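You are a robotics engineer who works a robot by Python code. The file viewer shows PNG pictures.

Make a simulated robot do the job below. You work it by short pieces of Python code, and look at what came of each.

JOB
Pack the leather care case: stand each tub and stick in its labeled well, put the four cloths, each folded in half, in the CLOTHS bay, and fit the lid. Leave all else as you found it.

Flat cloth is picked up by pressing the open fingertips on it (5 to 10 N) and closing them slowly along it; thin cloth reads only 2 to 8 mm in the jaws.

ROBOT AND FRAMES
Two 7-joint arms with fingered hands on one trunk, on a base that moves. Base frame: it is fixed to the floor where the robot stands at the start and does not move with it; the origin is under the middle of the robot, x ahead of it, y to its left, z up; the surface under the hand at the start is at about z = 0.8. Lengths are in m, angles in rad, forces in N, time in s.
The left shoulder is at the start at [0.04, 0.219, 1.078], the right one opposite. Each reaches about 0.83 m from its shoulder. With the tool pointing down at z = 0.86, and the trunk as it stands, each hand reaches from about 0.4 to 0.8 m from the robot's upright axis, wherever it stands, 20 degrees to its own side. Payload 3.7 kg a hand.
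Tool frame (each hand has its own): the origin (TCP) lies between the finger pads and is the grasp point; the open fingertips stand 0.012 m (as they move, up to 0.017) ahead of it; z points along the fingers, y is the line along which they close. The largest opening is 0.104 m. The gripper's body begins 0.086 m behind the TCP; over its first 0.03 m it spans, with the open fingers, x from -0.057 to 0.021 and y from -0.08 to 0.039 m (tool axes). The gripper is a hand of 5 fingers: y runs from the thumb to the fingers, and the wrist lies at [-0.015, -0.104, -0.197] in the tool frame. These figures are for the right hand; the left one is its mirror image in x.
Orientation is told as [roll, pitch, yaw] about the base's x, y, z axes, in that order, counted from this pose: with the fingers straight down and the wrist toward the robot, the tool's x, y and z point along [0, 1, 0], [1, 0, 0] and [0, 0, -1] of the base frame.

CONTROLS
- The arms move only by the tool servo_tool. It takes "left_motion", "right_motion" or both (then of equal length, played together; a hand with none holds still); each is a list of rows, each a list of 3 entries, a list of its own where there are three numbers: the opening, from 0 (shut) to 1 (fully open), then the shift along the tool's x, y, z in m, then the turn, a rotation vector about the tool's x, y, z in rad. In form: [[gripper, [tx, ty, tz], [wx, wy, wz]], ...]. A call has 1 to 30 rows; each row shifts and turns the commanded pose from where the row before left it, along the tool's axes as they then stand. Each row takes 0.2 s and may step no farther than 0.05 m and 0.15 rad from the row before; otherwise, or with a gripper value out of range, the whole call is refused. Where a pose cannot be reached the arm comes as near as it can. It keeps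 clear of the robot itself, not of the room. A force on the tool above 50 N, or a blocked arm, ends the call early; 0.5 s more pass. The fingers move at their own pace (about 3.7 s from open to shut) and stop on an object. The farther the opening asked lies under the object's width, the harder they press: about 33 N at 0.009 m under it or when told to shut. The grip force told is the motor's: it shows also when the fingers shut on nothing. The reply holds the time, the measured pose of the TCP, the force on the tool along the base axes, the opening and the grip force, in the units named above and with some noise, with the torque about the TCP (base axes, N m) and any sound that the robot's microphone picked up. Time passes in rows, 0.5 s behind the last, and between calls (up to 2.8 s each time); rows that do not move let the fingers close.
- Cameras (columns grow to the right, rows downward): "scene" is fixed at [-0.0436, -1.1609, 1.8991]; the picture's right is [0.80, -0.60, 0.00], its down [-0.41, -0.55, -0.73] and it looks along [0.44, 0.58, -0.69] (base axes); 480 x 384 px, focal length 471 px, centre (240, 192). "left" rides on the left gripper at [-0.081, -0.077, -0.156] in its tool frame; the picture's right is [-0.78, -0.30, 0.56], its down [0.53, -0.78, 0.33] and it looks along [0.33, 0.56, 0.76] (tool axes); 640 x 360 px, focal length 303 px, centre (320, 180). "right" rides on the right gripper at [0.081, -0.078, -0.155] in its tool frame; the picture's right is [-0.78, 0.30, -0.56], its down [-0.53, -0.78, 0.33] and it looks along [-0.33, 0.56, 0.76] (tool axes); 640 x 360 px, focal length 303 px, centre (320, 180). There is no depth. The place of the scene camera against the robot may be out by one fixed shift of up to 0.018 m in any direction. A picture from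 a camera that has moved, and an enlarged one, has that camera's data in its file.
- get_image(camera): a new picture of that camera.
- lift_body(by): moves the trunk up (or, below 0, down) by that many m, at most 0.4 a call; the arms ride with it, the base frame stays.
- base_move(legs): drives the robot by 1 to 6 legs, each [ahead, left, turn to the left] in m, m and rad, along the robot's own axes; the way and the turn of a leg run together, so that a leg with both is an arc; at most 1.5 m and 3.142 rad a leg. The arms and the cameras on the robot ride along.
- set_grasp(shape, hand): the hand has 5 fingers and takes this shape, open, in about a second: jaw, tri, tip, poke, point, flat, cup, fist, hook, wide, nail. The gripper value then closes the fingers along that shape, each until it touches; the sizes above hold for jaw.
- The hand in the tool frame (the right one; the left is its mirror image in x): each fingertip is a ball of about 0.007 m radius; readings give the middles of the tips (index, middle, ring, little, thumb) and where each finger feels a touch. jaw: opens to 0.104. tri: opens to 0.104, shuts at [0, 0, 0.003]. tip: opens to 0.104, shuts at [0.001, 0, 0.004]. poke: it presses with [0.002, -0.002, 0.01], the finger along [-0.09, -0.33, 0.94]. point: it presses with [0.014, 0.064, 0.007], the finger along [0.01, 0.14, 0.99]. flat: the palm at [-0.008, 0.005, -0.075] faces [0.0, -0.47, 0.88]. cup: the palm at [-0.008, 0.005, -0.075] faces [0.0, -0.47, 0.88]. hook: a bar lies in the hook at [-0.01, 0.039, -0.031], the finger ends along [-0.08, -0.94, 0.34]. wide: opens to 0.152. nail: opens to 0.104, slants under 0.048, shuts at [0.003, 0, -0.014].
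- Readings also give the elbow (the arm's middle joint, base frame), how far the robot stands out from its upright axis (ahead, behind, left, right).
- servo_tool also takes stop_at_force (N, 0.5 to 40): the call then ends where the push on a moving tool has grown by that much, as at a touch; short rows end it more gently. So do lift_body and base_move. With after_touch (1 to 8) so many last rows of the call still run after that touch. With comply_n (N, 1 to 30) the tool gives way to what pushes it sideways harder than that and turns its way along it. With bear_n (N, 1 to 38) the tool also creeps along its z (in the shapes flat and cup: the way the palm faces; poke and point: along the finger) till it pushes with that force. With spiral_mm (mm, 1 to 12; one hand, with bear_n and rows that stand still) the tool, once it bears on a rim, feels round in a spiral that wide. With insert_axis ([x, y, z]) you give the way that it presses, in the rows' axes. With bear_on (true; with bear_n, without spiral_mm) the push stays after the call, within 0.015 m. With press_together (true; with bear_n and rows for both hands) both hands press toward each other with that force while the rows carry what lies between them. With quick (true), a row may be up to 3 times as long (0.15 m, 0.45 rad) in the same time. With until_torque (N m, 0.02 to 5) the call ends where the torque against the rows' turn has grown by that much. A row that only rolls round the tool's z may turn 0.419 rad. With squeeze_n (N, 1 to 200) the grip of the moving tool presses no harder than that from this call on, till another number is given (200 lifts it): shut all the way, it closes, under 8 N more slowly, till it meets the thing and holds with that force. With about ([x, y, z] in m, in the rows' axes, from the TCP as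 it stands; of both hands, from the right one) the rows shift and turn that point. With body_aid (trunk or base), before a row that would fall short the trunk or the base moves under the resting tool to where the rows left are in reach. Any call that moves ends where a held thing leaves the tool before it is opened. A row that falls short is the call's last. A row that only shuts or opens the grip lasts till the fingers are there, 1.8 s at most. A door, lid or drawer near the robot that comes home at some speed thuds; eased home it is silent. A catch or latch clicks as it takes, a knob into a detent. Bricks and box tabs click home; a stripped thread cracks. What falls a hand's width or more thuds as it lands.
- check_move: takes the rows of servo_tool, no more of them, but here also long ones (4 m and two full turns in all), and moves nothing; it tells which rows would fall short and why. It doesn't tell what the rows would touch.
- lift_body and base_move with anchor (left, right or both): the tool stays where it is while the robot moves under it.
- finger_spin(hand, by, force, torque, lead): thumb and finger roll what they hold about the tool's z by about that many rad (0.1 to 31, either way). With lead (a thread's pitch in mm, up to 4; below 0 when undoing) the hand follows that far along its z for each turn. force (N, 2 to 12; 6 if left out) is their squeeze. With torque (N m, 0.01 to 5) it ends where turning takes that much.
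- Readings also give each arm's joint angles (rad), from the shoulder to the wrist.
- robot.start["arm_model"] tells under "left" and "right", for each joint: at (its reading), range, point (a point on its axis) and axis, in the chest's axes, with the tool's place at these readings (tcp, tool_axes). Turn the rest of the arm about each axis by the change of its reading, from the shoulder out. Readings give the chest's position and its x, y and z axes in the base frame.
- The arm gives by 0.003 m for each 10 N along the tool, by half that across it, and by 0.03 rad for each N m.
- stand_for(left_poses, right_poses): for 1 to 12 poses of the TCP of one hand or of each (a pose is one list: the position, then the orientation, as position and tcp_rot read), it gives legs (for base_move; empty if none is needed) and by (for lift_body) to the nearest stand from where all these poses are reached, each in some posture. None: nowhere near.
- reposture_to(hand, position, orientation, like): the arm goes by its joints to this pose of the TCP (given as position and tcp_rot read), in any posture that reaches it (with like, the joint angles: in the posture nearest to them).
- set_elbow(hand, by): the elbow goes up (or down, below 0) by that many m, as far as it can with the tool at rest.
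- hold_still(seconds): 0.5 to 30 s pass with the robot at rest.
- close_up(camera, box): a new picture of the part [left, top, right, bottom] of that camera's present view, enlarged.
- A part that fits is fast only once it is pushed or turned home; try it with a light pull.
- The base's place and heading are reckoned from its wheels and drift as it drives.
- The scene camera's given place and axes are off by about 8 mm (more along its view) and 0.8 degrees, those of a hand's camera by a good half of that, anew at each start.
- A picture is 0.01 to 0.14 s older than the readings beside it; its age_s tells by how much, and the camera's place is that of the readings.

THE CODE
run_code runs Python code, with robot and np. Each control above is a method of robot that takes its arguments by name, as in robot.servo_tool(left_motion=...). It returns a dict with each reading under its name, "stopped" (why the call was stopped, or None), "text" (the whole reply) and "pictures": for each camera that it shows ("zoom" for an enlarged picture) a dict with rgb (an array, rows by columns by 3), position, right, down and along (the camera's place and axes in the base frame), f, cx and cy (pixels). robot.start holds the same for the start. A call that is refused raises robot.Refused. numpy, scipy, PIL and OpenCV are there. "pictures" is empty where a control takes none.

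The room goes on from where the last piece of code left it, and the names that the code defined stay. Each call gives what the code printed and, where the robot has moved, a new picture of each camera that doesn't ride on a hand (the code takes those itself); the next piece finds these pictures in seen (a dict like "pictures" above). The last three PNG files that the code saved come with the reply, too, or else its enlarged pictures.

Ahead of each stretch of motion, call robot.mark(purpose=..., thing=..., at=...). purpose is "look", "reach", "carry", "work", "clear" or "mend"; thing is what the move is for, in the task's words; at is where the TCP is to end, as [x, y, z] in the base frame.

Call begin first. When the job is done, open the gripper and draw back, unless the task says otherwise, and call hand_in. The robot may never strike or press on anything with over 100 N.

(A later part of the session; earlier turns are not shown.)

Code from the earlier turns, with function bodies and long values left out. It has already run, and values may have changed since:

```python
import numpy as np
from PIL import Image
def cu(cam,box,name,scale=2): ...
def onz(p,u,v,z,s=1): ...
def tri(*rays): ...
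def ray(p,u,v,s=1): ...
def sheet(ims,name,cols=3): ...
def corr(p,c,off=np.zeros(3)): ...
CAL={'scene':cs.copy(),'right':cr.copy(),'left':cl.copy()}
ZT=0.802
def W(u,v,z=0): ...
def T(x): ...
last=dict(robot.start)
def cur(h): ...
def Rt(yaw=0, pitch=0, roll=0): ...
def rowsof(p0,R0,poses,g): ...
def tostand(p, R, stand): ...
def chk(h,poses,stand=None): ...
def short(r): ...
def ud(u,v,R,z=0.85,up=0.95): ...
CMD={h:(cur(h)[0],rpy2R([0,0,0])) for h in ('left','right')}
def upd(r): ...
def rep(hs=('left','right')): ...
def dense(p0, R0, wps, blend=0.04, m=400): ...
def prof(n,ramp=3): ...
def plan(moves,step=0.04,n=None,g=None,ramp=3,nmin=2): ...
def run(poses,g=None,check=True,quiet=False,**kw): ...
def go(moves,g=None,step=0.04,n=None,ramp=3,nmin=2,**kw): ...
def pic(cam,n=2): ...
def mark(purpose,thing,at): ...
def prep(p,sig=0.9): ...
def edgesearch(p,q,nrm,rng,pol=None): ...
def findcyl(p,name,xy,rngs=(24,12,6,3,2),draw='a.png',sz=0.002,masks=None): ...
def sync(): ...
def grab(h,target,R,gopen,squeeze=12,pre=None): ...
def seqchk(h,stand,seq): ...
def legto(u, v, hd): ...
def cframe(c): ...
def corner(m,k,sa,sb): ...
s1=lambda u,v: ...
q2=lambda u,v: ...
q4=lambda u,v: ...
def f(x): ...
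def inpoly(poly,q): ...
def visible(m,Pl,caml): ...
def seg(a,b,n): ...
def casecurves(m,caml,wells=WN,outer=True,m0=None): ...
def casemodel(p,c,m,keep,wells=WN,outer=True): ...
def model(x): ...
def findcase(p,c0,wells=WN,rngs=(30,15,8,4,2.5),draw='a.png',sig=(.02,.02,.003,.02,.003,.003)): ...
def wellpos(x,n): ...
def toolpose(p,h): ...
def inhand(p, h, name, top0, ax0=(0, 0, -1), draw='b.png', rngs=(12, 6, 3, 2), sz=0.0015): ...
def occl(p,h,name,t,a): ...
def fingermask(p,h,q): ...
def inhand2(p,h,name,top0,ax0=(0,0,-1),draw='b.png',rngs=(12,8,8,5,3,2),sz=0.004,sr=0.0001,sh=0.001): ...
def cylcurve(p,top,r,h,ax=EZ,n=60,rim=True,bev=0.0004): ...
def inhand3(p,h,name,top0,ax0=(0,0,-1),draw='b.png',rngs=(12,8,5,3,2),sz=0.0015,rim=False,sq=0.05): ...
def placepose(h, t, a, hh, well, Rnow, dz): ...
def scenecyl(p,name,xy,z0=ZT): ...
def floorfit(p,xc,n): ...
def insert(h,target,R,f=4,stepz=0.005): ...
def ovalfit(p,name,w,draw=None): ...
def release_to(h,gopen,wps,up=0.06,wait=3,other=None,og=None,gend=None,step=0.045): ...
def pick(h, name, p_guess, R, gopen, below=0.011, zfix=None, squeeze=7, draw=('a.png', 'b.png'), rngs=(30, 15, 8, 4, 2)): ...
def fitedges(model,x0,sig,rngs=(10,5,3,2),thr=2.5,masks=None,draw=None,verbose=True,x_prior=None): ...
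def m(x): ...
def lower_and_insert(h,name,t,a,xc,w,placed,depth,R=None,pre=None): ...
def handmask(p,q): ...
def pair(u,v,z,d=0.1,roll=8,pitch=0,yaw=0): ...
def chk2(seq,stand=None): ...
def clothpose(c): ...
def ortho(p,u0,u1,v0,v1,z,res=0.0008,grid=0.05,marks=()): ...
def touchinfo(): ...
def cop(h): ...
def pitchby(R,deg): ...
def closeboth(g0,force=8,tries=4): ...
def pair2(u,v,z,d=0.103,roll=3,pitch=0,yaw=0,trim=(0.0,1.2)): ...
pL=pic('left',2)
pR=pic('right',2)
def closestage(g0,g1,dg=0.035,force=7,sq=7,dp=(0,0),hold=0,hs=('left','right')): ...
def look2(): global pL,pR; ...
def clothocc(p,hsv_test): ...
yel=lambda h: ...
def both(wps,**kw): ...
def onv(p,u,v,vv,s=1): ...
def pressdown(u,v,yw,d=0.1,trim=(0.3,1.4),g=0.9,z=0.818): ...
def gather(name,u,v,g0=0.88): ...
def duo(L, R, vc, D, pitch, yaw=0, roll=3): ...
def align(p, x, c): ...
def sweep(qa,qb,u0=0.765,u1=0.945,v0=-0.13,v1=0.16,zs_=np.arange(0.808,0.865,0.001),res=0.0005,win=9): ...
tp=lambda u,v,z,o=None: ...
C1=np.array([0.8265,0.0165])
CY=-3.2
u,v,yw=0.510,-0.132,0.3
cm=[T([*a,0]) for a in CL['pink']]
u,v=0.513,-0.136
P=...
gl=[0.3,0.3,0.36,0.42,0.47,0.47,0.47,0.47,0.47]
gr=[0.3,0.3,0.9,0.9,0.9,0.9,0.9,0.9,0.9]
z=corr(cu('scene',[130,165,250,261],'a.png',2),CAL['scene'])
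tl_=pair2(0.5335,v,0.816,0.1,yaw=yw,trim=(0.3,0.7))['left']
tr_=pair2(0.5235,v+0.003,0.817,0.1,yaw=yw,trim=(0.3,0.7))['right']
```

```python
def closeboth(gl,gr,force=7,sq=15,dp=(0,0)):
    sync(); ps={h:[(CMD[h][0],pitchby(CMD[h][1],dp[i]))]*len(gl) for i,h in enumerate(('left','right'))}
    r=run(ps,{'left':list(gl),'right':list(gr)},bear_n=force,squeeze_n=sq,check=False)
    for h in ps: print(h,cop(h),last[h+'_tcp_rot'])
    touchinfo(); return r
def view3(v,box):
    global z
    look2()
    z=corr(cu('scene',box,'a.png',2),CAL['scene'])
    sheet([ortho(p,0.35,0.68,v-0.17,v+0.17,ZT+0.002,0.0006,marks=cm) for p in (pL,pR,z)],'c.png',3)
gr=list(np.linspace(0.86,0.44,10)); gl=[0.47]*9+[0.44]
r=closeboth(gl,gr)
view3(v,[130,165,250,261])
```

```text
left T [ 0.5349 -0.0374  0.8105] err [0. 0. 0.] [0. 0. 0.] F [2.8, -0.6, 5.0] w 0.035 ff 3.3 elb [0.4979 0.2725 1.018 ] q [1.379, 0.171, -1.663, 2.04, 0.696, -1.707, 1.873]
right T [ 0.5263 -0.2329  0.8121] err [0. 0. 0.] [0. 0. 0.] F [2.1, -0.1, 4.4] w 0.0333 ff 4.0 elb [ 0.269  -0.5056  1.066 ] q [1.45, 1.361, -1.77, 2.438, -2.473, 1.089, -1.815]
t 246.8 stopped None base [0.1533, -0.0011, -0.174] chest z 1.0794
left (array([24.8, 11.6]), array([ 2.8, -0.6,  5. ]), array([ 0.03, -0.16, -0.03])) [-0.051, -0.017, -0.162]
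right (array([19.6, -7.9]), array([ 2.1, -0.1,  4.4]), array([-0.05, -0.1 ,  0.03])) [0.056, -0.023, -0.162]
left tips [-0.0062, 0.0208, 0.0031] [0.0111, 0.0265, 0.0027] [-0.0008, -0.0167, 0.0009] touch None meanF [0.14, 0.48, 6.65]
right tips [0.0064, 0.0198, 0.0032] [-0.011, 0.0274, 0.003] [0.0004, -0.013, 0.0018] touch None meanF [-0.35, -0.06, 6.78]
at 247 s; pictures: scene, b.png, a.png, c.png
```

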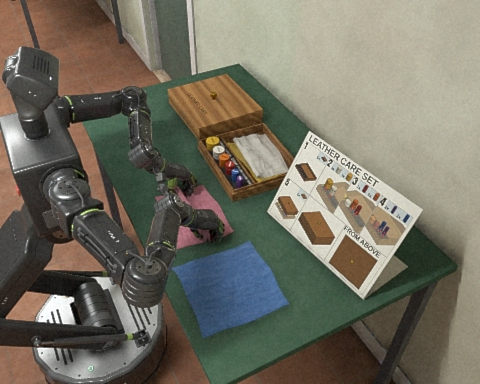

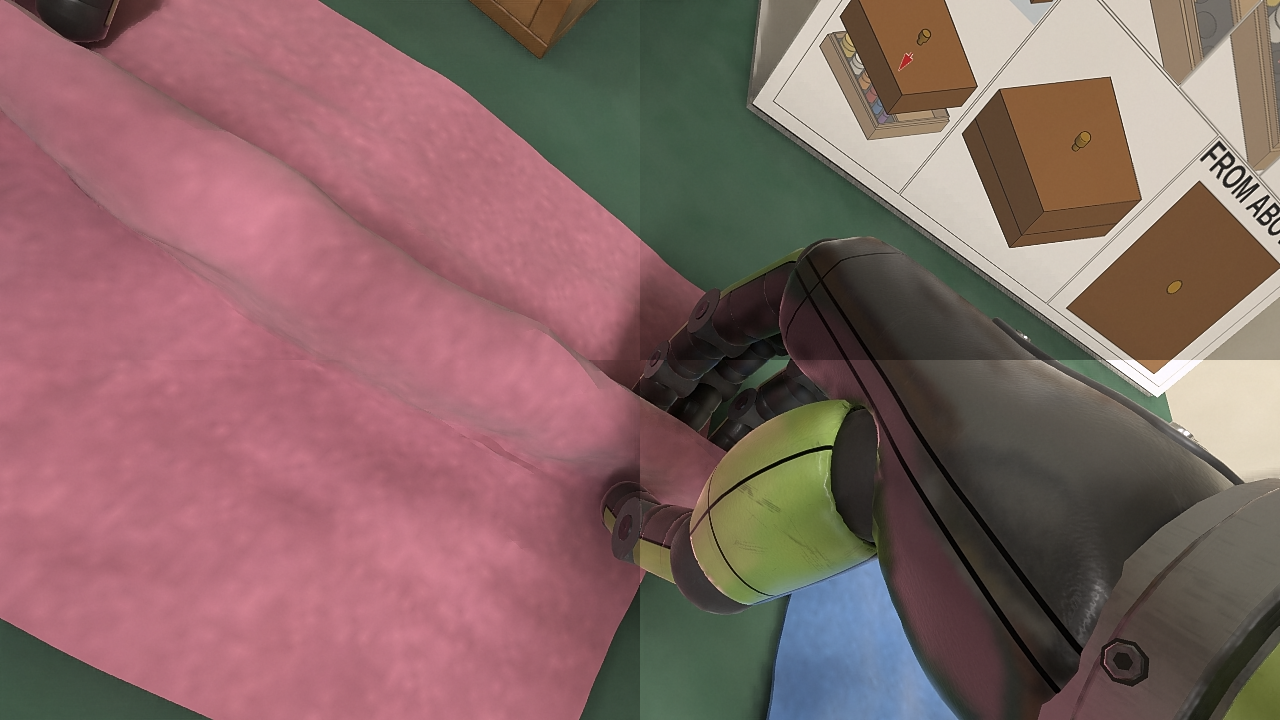

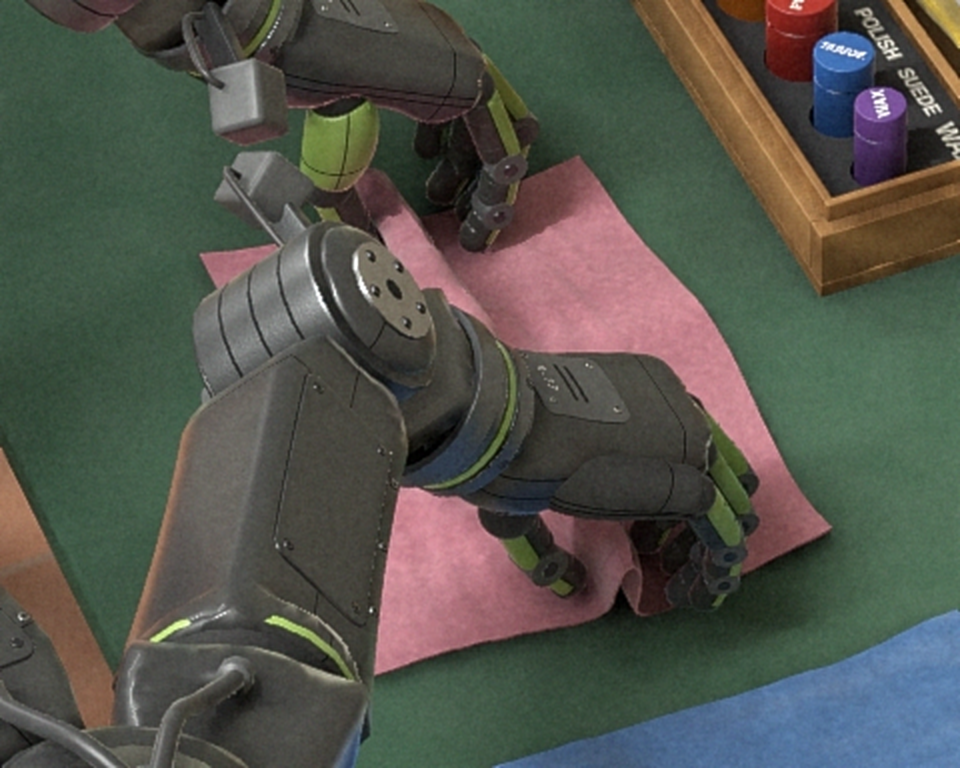

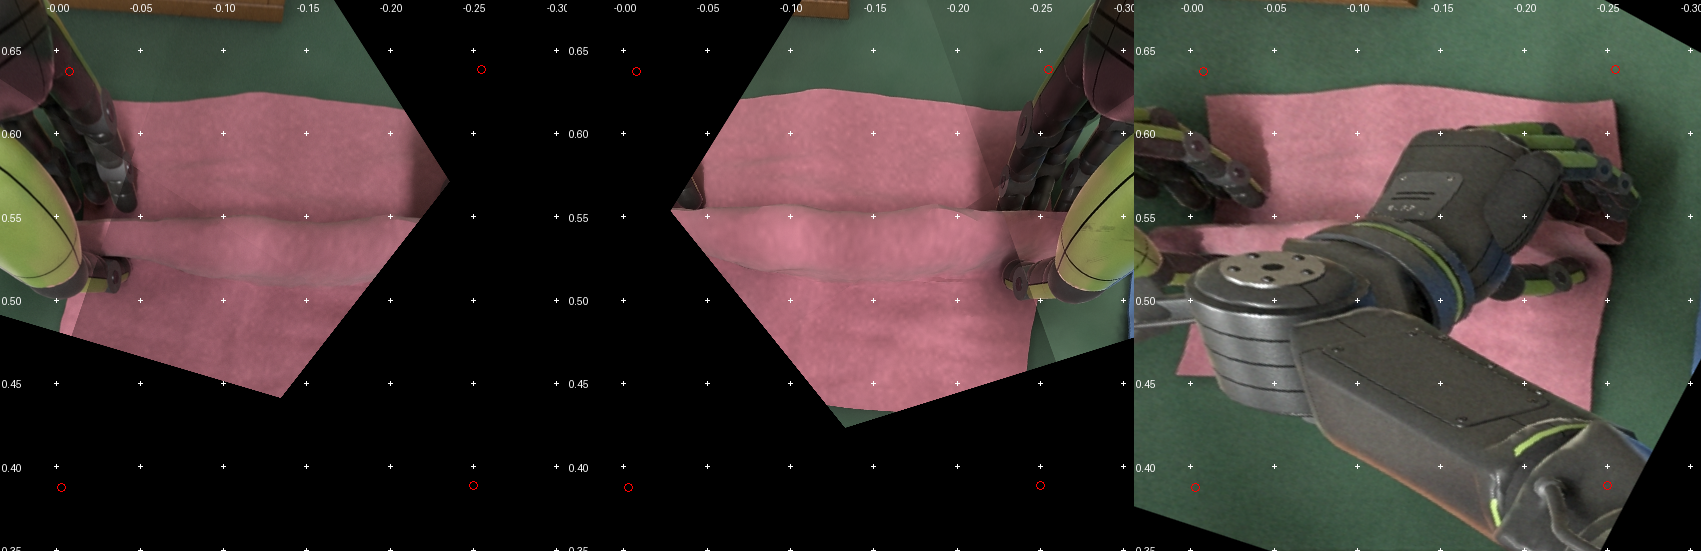

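```python
gs=list(np.linspace(0.30,0,8))+[0]*3
r=closeboth(gs,gs,force=6)
view3(v,[130,165,250,261])
a=cu('left',[270,180,380,280],'a.png',1); b=cu('right',[270,170,380,270],'b.png',1)
sheet([Image.open('a.png'),Image.open('b.png')],'a.png',2)
sheet([ortho(p,0.35,0.68,v-0.17,v+0.17,ZT+0.002,0.0006,marks=cm) for p in (pL,pR,z)],'c.png',3)
```

```text
left T [ 0.5358 -0.037   0.8109] err [0. 0. 0.] [0. 0. 0.] F [4.5, -1.2, 6.3] w 0.0099 ff 14.7 elb [0.4978 0.2737 1.018 ] q [1.379, 0.173, -1.663, 2.04, 0.695, -1.705, 1.869]
right T [ 0.5274 -0.2326  0.8123] err [0. 0. 0.] [0. 0. 0.] F [4.2, 0.0, 6.8] w 0.0167 ff 14.8 elb [ 0.269  -0.5056  1.0649] q [1.447, 1.361, -1.77, 2.438, -2.48, 1.087, -1.813]
t 250.1 stopped None base [0.1533, -0.0011, -0.174] chest z 1.0794
left (array([ 0.1, 13.2]), array([ 4.5, -1.2,  6.3]), array([ 0.07, -0.06, -0.04])) [-0.052, -0.019, -0.164]
right (array([16.9, -4.5]), array([4.2, 0. , 6.8]), array([-0.05, -0.15,  0.08])) [0.056, -0.028, -0.16]
left tips [-0.0069, 0.0109, 0.0039] [0.0105, 0.0117, 0.0036] [-0.0027, -0.0038, 0.0001] touch None meanF [3.84, -0.99, 5.89]
right tips [0.0057, 0.0114, 0.0026] [-0.0107, 0.019, 0.0031] [0.0019, -0.0024, -0.0019] touch None meanF [3.37, -0.09, 5.96]
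at 250 s; pictures: scene, b.png, a.png, c.png
```

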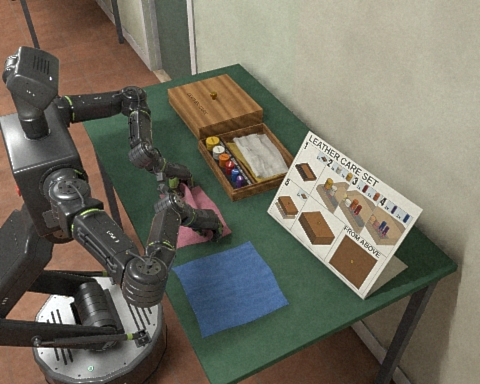

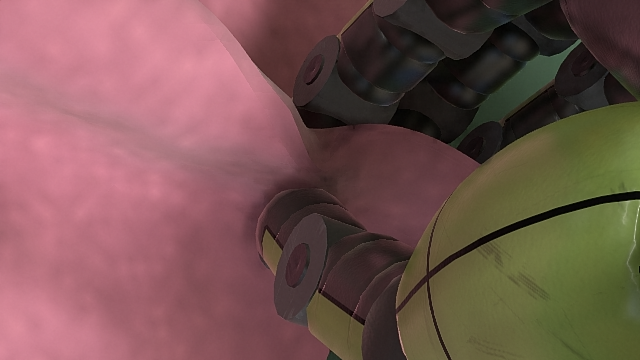

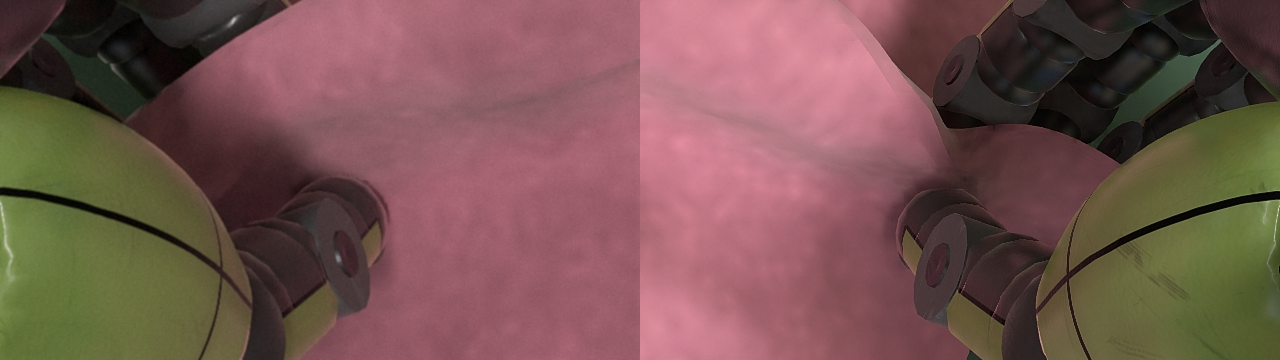

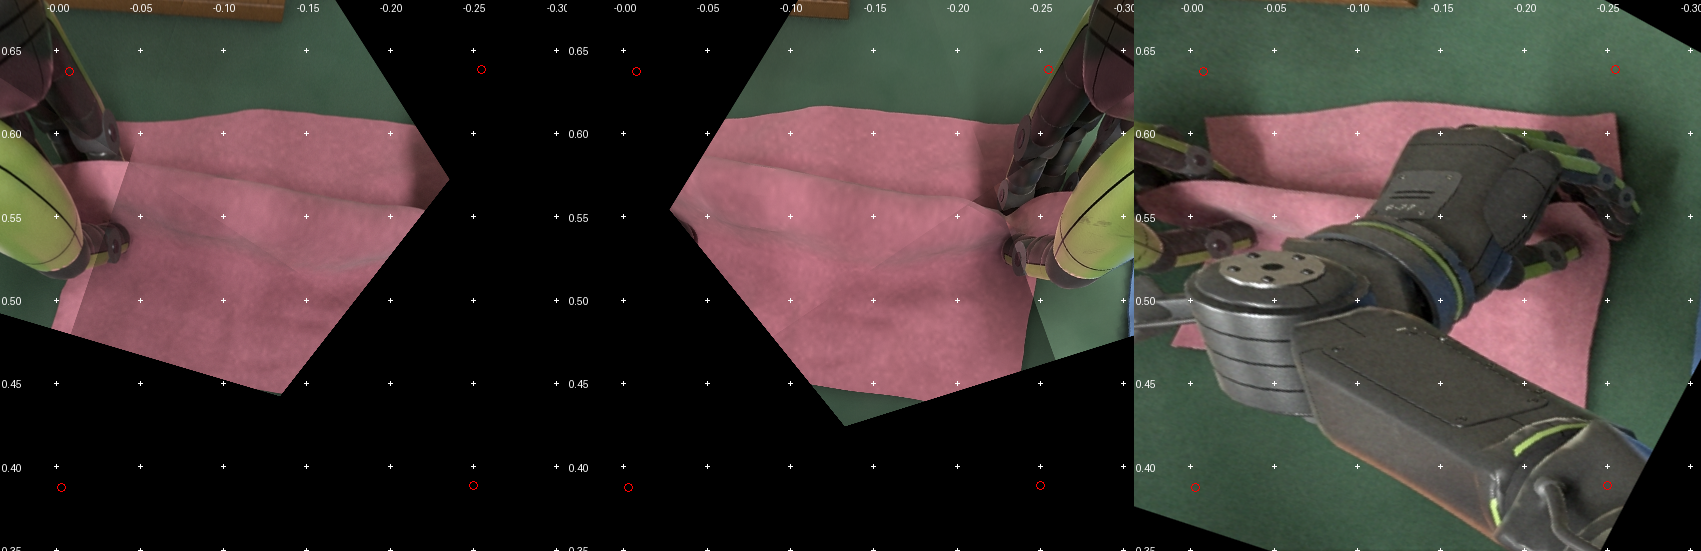

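```python
mark('mend','pink cloth',W(0.524,-0.230,0.812))
sync()
tr_=pair2(0.5215,-0.130,0.8225,0.1,yaw=yw,trim=(0.3,0.9))['right']
p0,R0_=CMD['right']
ps=[(p0+[0,0,0.005],R0_),(p0+[0,0,0.011],R0_),(p0+[0,0,0.013],R0_)]+[((p0+[0,0,0.013])*(1-a)+(tr_[0]+[0,0,0.003])*a,tr_[1]) for a in (0.3,0.7,1.0)]+[(tr_[0]-[0,0,0.003],tr_[1])]
r=run({'right':ps},{'right':[0.16,0.2,0.3,0.3,0.3,0.3,0.3]})
touchinfo()
view3(v,[130,165,250,261])
```

```text
right T [ 0.5193 -0.2303  0.8172] err [-2.8  0.2 -2.3] [-0.     0.014 -0.001] F [-0.2, -0.2, 0.2] w 0.0296 ff 0.1 elb [ 0.2711 -0.5052  1.0669] q [1.459, 1.356, -1.752, 2.459, -2.435, 1.133, -1.815]
t 252.1 stopped None base [0.1533, -0.0011, -0.174] chest z 1.0794
left tips [-0.0053, 0.0106, 0.0035] [0.0092, 0.0121, 0.0027] [-0.0027, -0.0038, 0.0001] touch None meanF None
right tips [0.006, 0.0215, 0.0035] [-0.0113, 0.0228, 0.0038] [0.0005, -0.0237, 0.0028] touch None meanF None
at 252 s; pictures: scene, b.png, a.png, c.png
```

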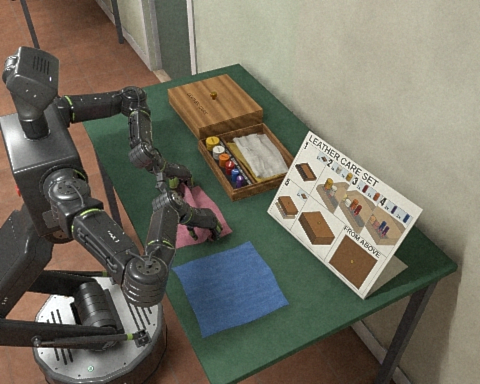

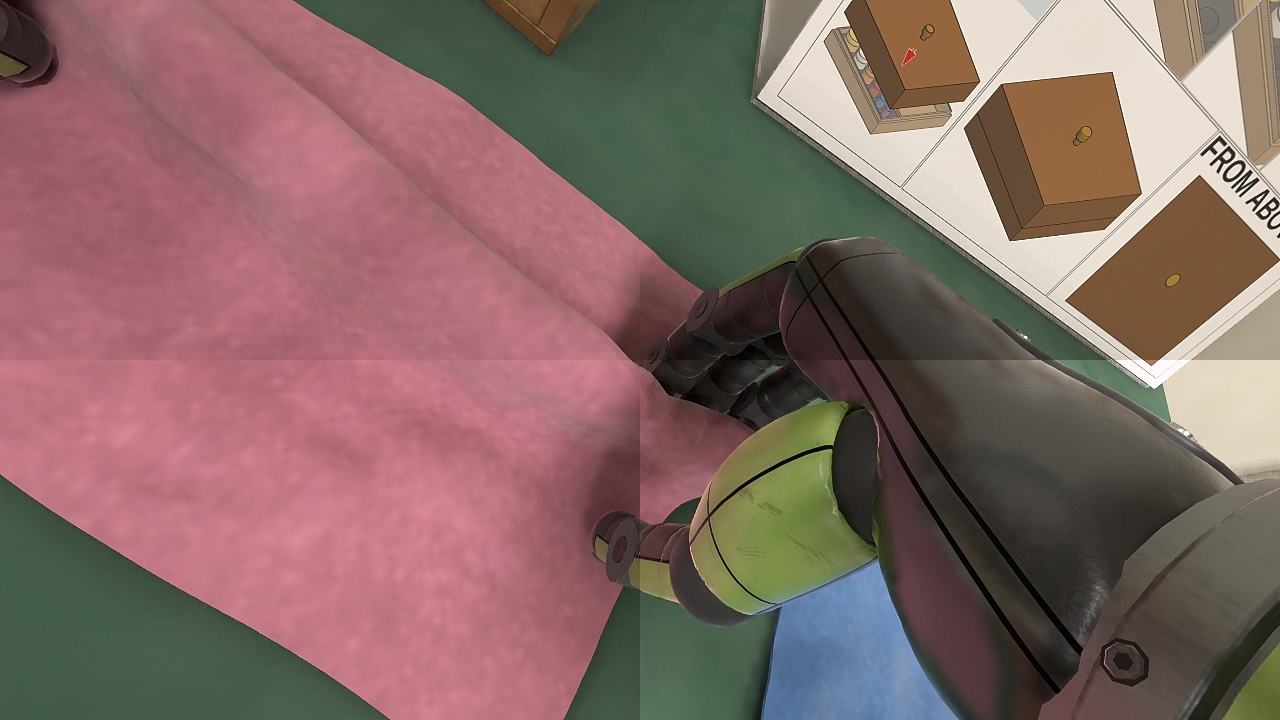

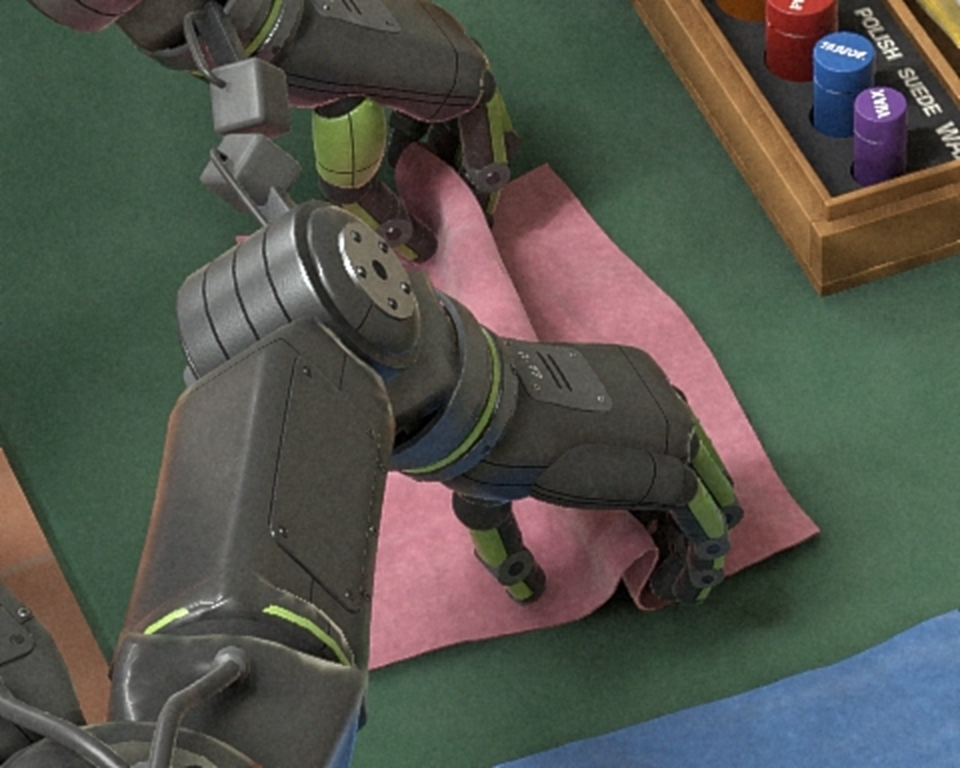

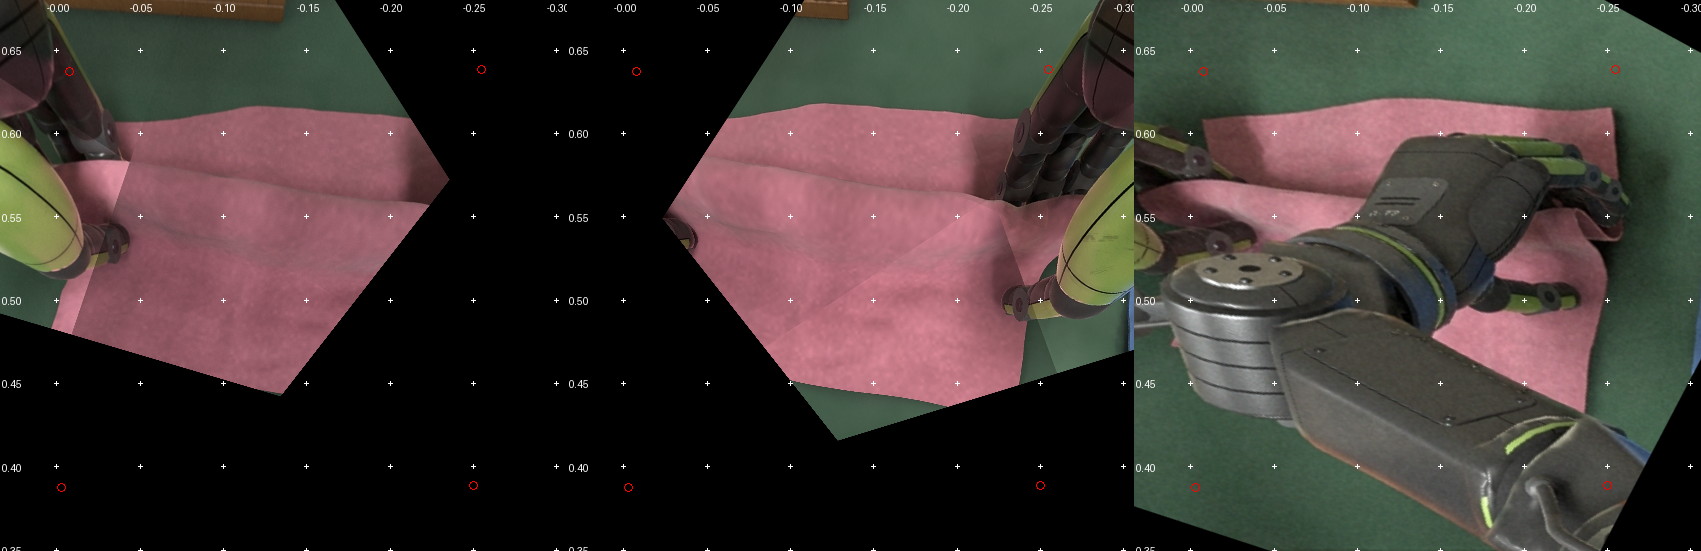

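```python
mark('work','pink cloth',W(0.522,-0.230,0.812))
sync()
tr_=pair2(0.5205,-0.130,0.815,0.1,yaw=yw,trim=(0.3,1.5))['right']
gs=[0.3]*4+list(np.linspace(0.26,0,8))+[0]*3
r=run({'right':[tr_]*len(gs)},{'right':gs},bear_n=6.5,squeeze_n=15,check=False)
print(cop('right')); touchinfo(); rep()
view3(v,[130,165,250,261])
```

```text
right T [ 0.5228 -0.23    0.8115] err [0. 0. 0.] [0. 0. 0.] F [2.1, -1.3, 6.7] w 0.0119 ff 14.8 elb [ 0.2699 -0.5055  1.0641] q [1.424, 1.358, -1.761, 2.461, -2.519, 1.11, -1.782]
t 256.0 stopped None base [0.1532, -0.0011, -0.174] chest z 1.0795
(array([13.6, -9.3]), array([ 2.1, -1.3,  6.7]), array([-0.09, -0.1 ,  0.04]))
left tips [-0.0053, 0.0106, 0.0035] [0.0092, 0.0121, 0.0027] [-0.0007, -0.0036, 0.0001] touch None meanF [3.74, -0.29, 7.17]
right tips [0.0063, 0.0099, 0.0029] [-0.0112, 0.0131, 0.0035] [0.0008, -0.0045, 0.0001] touch None meanF [0.83, -1.03, 6.16]
left T [ 0.5354 -0.0371  0.8106] err [-0.1  0.1 -0.1] [0. 0. 0.] F [3.5, -0.3, 7.4] w 0.0099 ff 14.8 elb [0.4967 0.2735 1.017 ] q [1.377, 0.173, -1.663, 2.04, 0.693, -1.705, 1.871]
right T [ 0.5228 -0.23    0.8115] err [0. 0. 0.] [0. 0. 0.] F [2.1, -1.3, 6.7] w 0.0119 ff 14.8 elb [ 0.2699 -0.5055  1.0641] q [1.424, 1.358, -1.761, 2.461, -2.519, 1.11, -1.782]
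t 256.0 stopped None base [0.1532, -0.0011, -0.174] chest z 1.0795
at 256 s; pictures: scene, b.png, a.png, c.png
```

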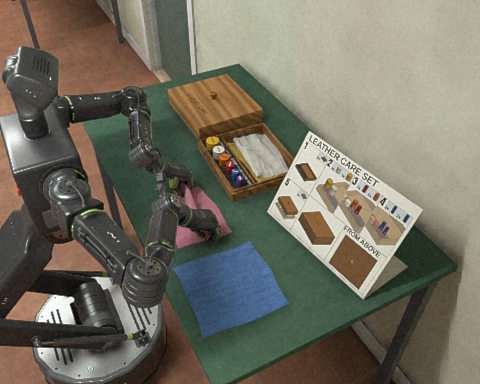

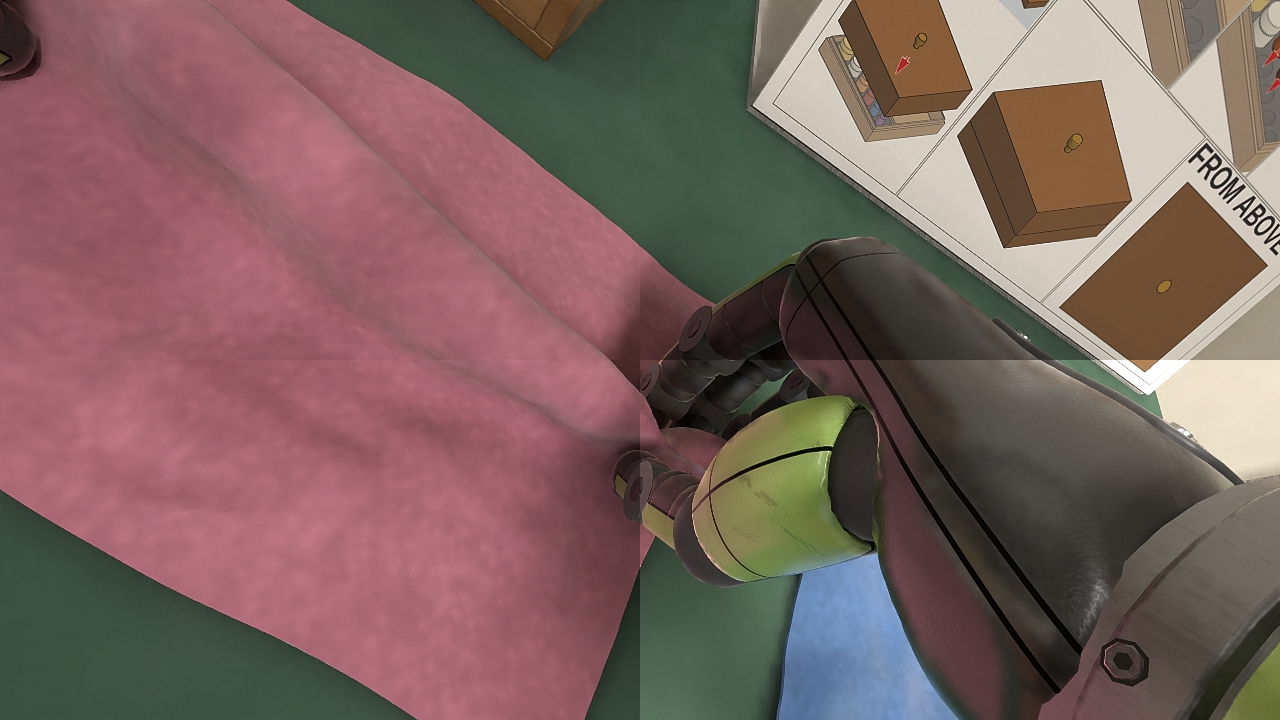

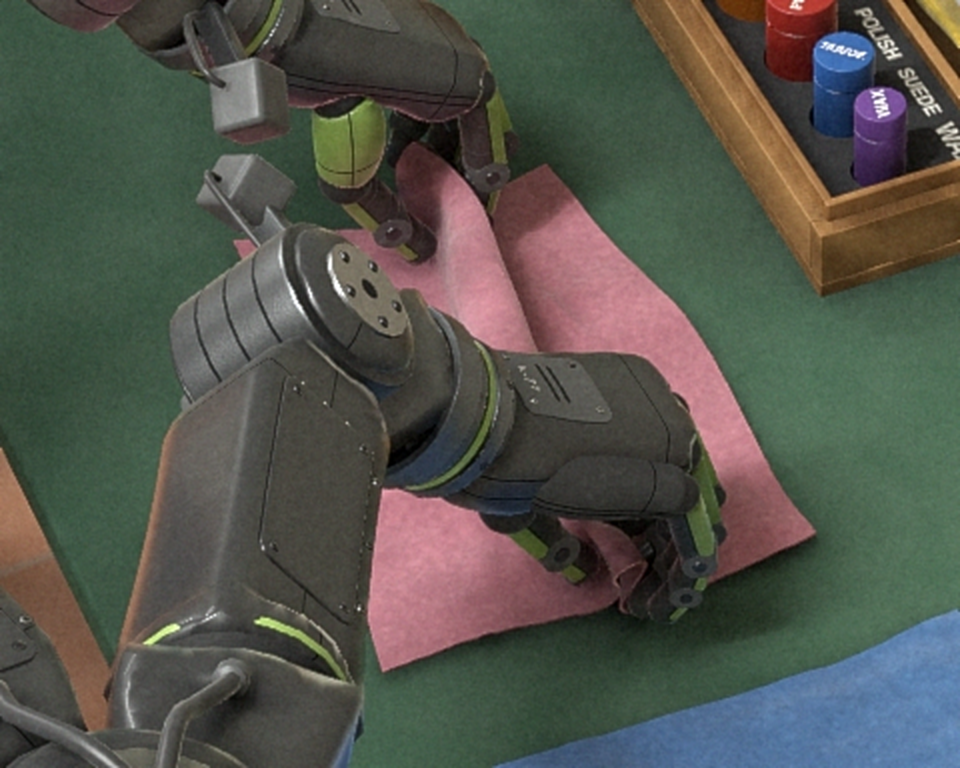

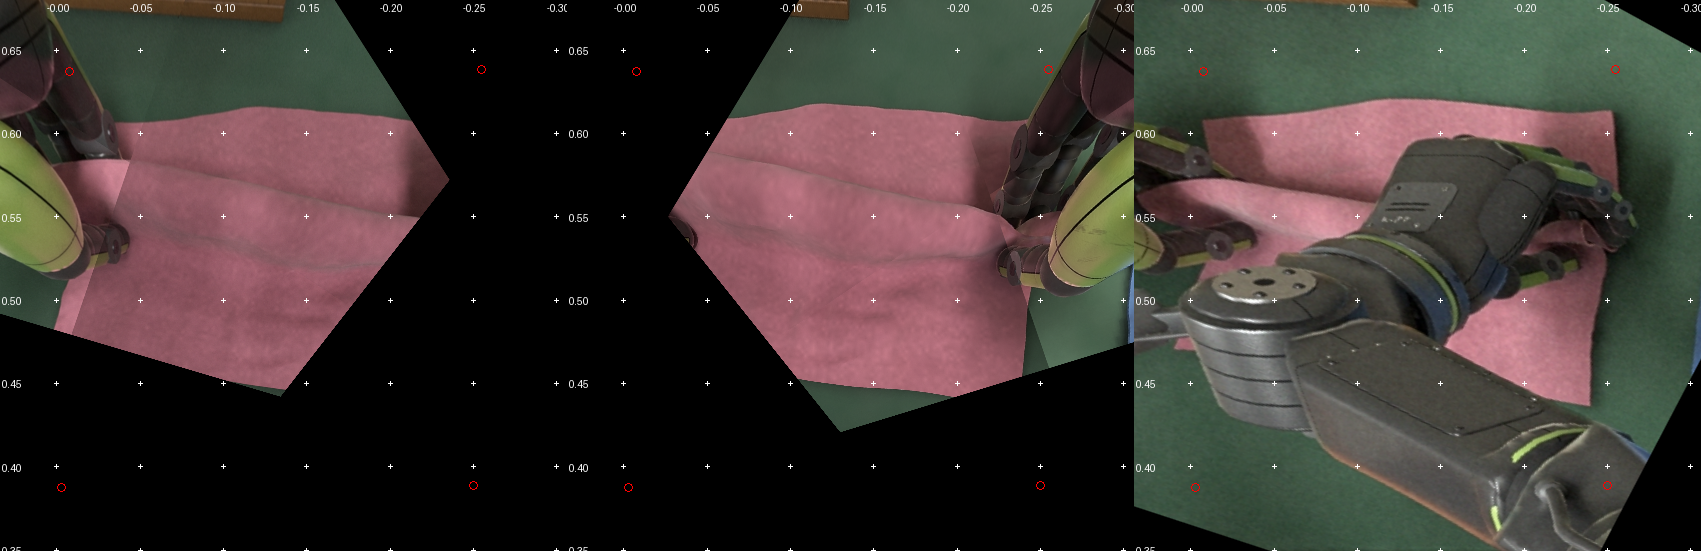

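```python
def cs(a,b):
    c,s=np.cos(np.radians(CY)),np.sin(np.radians(CY)); return C1[0]+c*a-s*b, C1[1]+s*a+c*b
def cpair(a,z,d,pitch,b=0.0,dz=0.0,da=0.0):
    u_,v_=cs(a,b); o=pair2(u_,v_,z,d,3,pitch,CY)
    e=W(np.cos(np.radians(CY)),np.sin(np.radians(CY)),0)*da/2+np.array([0,0,dz/2])
    return {'left':(o['left'][0]+e,o['left'][1]),'right':(o['right'][0]-e,o['right'][1])}
d=0.096
mark('carry','pink cloth',W(*cs(0.024,0),0.872))
sync()
first={h:(CMD[h][0]+W(0.028,0,0.075),CMD[h][1]) for h in CMD}
seq=[first,pair2(.585,-0.115,.972,d,3,3,-2),pair2(.72,-0.005,.985,d,3,18,-3),cpair(0.012,.98,d,29),cpair(0.04,.952,d,30)]
lay=[cpair(0.10,.94,d,30),cpair(0.105,.907,d,29),cpair(0.078,.898,d,28),cpair(0.05,.886,d,28),cpair(0.024,.872,d,28)]
print(chk2(seq+lay))
r=go({h:[(w[h][0],w[h][1],0.05) for w in seq] for h in first},g={'left':0,'right':0},step=0.024,ramp=5,squeeze_n=20)
touchinfo(); look2()
z=corr(cu('scene',[205,95,305,175],'c.png',2),CAL['scene'])
```

```text
ok
left T [0.8715 0.1105 0.9455] err [-0.2  0.4 -6.5] [ 0.005  0.006 -0.003] F [-0.5, -1.9, -0.3] w 0.0037 ff 19.5 elb [0.4809 0.359  1.0529] q [1.47, 0.452, -1.447, 1.339, 0.48, -0.885, 1.175]
right T [ 0.8612 -0.0809  0.9461] err [ 0.3  0.7 -5.9] [-0.     0.011 -0.002] F [0.0, 1.0, 0.3] w 0.0027 ff 19.6 elb [ 0.4796 -0.3212  1.0799] q [1.576, 0.452, -1.63, 1.401, -2.697, 0.986, -1.724]
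t 261.7 stopped None base [0.1532, -0.0011, -0.174] chest z 1.0793
left tips [-0.0044, 0.0097, 0.0034] [0.0107, 0.0072, 0.0026] [0.0002, -0.0021, 0.0007] touch None meanF None
right tips [0.0062, 0.0127, 0.0046] [-0.0111, 0.0056, 0.0026] [0.0019, -0.0019, 0.0009] touch None meanF None
at 262 s; pictures: scene, a.png, b.png, c.png
```

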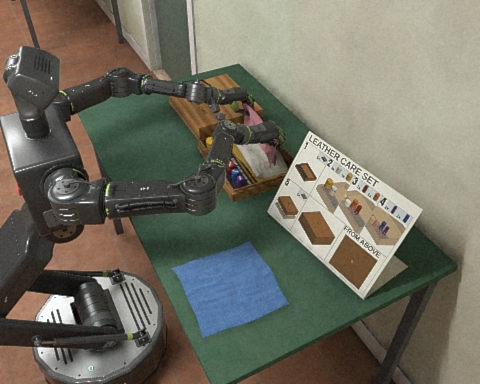

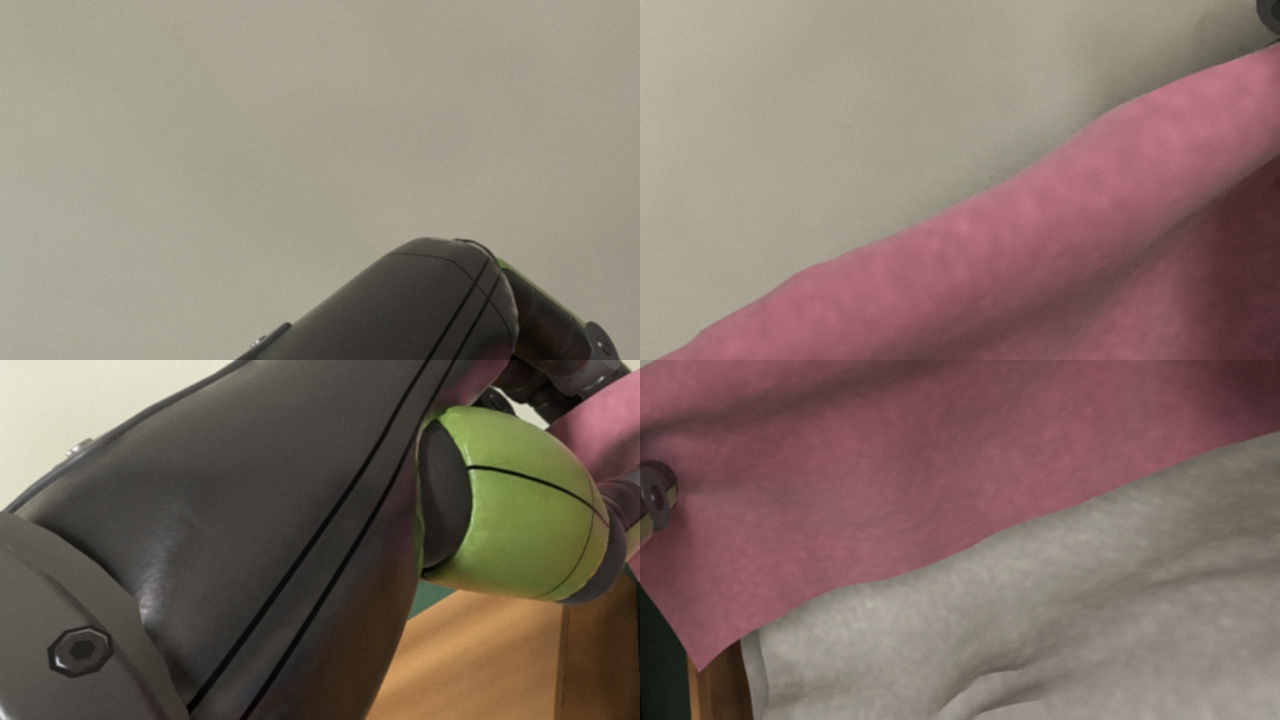

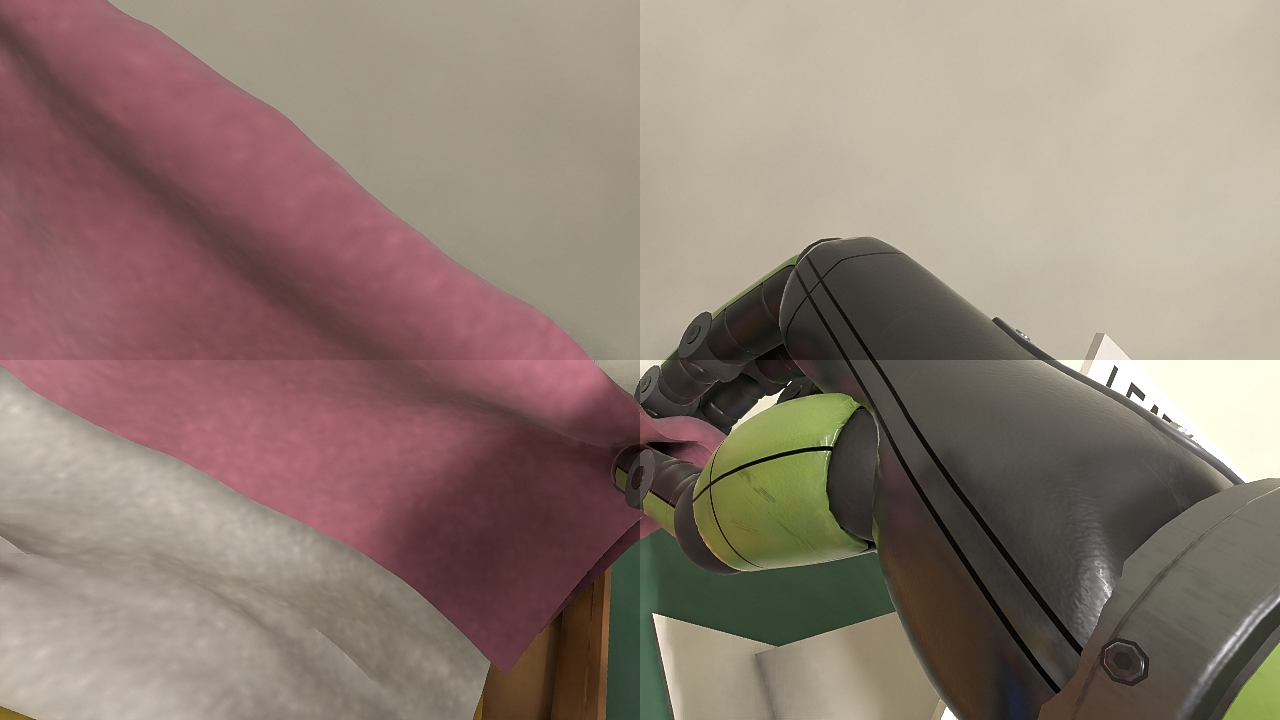

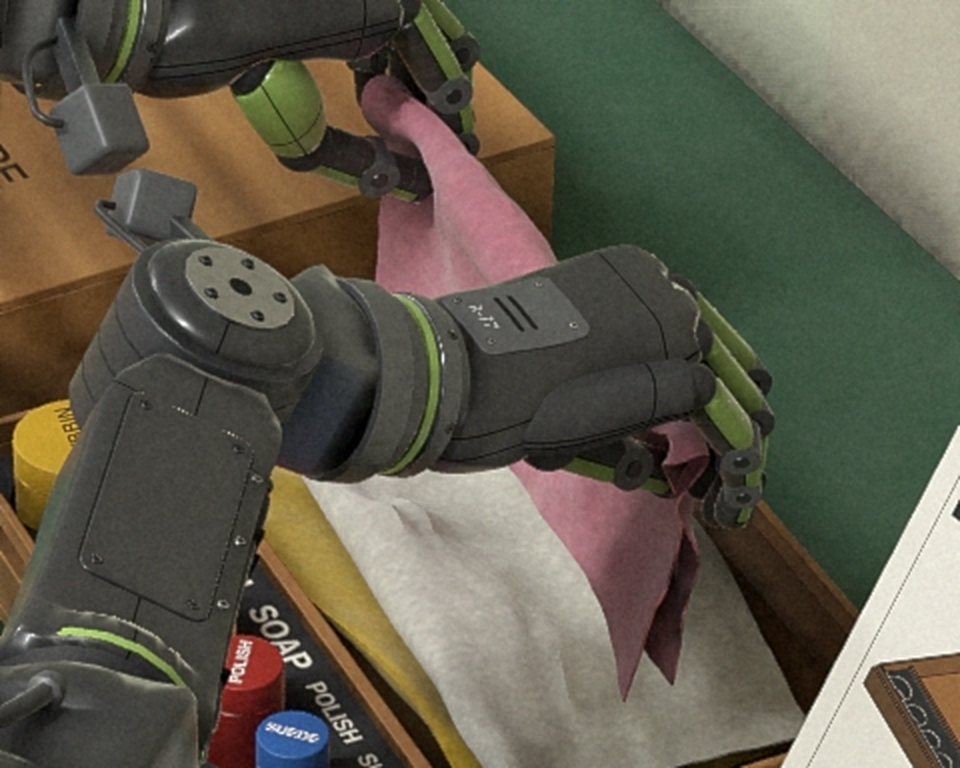

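```python
x,e=tri(ray(z,625,702,2),ray(pR,509,674)); print('near R',T(x).round(4),e)
print('far R',[T(onz(z,672/2,686/2,zz)).round(3).tolist() for zz in (0.85,0.86,0.87)])
print('near L',[T(onz(pL,700,672,zz)).round(3).tolist() for zz in (0.85,0.86,0.87,0.88)])
for nm,p,px in [('hem mid L',pL,(1050,510)),('hem mid R',pR,(200,470))]:
    print(nm,[T(onz(p,*px,zz)).round(3).tolist() for zz in (0.85,0.86,0.87,0.88)])
```

```text
near R [ 0.8458 -0.0896  0.852 ] [0.0007532063197757284, 0.0007532063197756723]
far R [[0.866, -0.088, 0.85], [0.859, -0.098, 0.86], [0.853, -0.108, 0.87]]
near L [[0.882, 0.156, 0.85], [0.874, 0.15, 0.86], [0.866, 0.145, 0.87], [0.859, 0.14, 0.88]]
hem mid L [[0.877, 0.015, 0.85], [0.869, 0.017, 0.86], [0.862, 0.019, 0.87], [0.854, 0.021, 0.88]]
hem mid R [[0.88, 0.032, 0.85], [0.872, 0.031, 0.86], [0.863, 0.029, 0.87], [0.855, 0.027, 0.88]]
at 262 s; pictures: none, as the robot has not moved
```

```python
d=0.0955
lay=[cpair(0.106,.934,d,30,-0.006,-0.014),cpair(0.112,.903,d,29,-0.006,-0.014),cpair(0.085,.895,d,28,-0.006,-0.010,0.004),cpair(0.055,.885,d,28,-0.005,-0.005,0.010),cpair(0.026,.872,d,28,-0.004,0,0.014)]
print(chk2(lay))
sync()
r=go({h:[(w[h][0],w[h][1],0.015) for w in lay] for h in ('left','right')},g={'left':0,'right':0},step=0.013)
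look2()
z=corr(cu('scene',[185,105,305,201],'c.png',2),CAL['scene'])
```

```text
ok
left T [0.8639 0.1061 0.8724] err [-0.6  0.2  0.4] [-0.006  0.006 -0.002] F [-0.3, -1.2, -0.5] w 0.0037 ff 20.3 elb [0.4766 0.3542 1.0159] q [1.342, 0.438, -1.463, 1.316, 0.358, -0.838, 1.264]
right T [ 0.8394 -0.0847  0.8715] err [-0.7 -0.7 -0.5] [ 0.004 -0.008  0.001] F [0.1, 1.3, 0.5] w 0.0027 ff 19.8 elb [ 0.472  -0.3304  1.0412] q [1.436, 0.487, -1.655, 1.466, -2.862, 0.981, -1.597]
t 266.0 stopped None base [0.1532, -0.0011, -0.174] chest z 1.0802
at 266 s; pictures: scene, a.png, b.png, c.png
```

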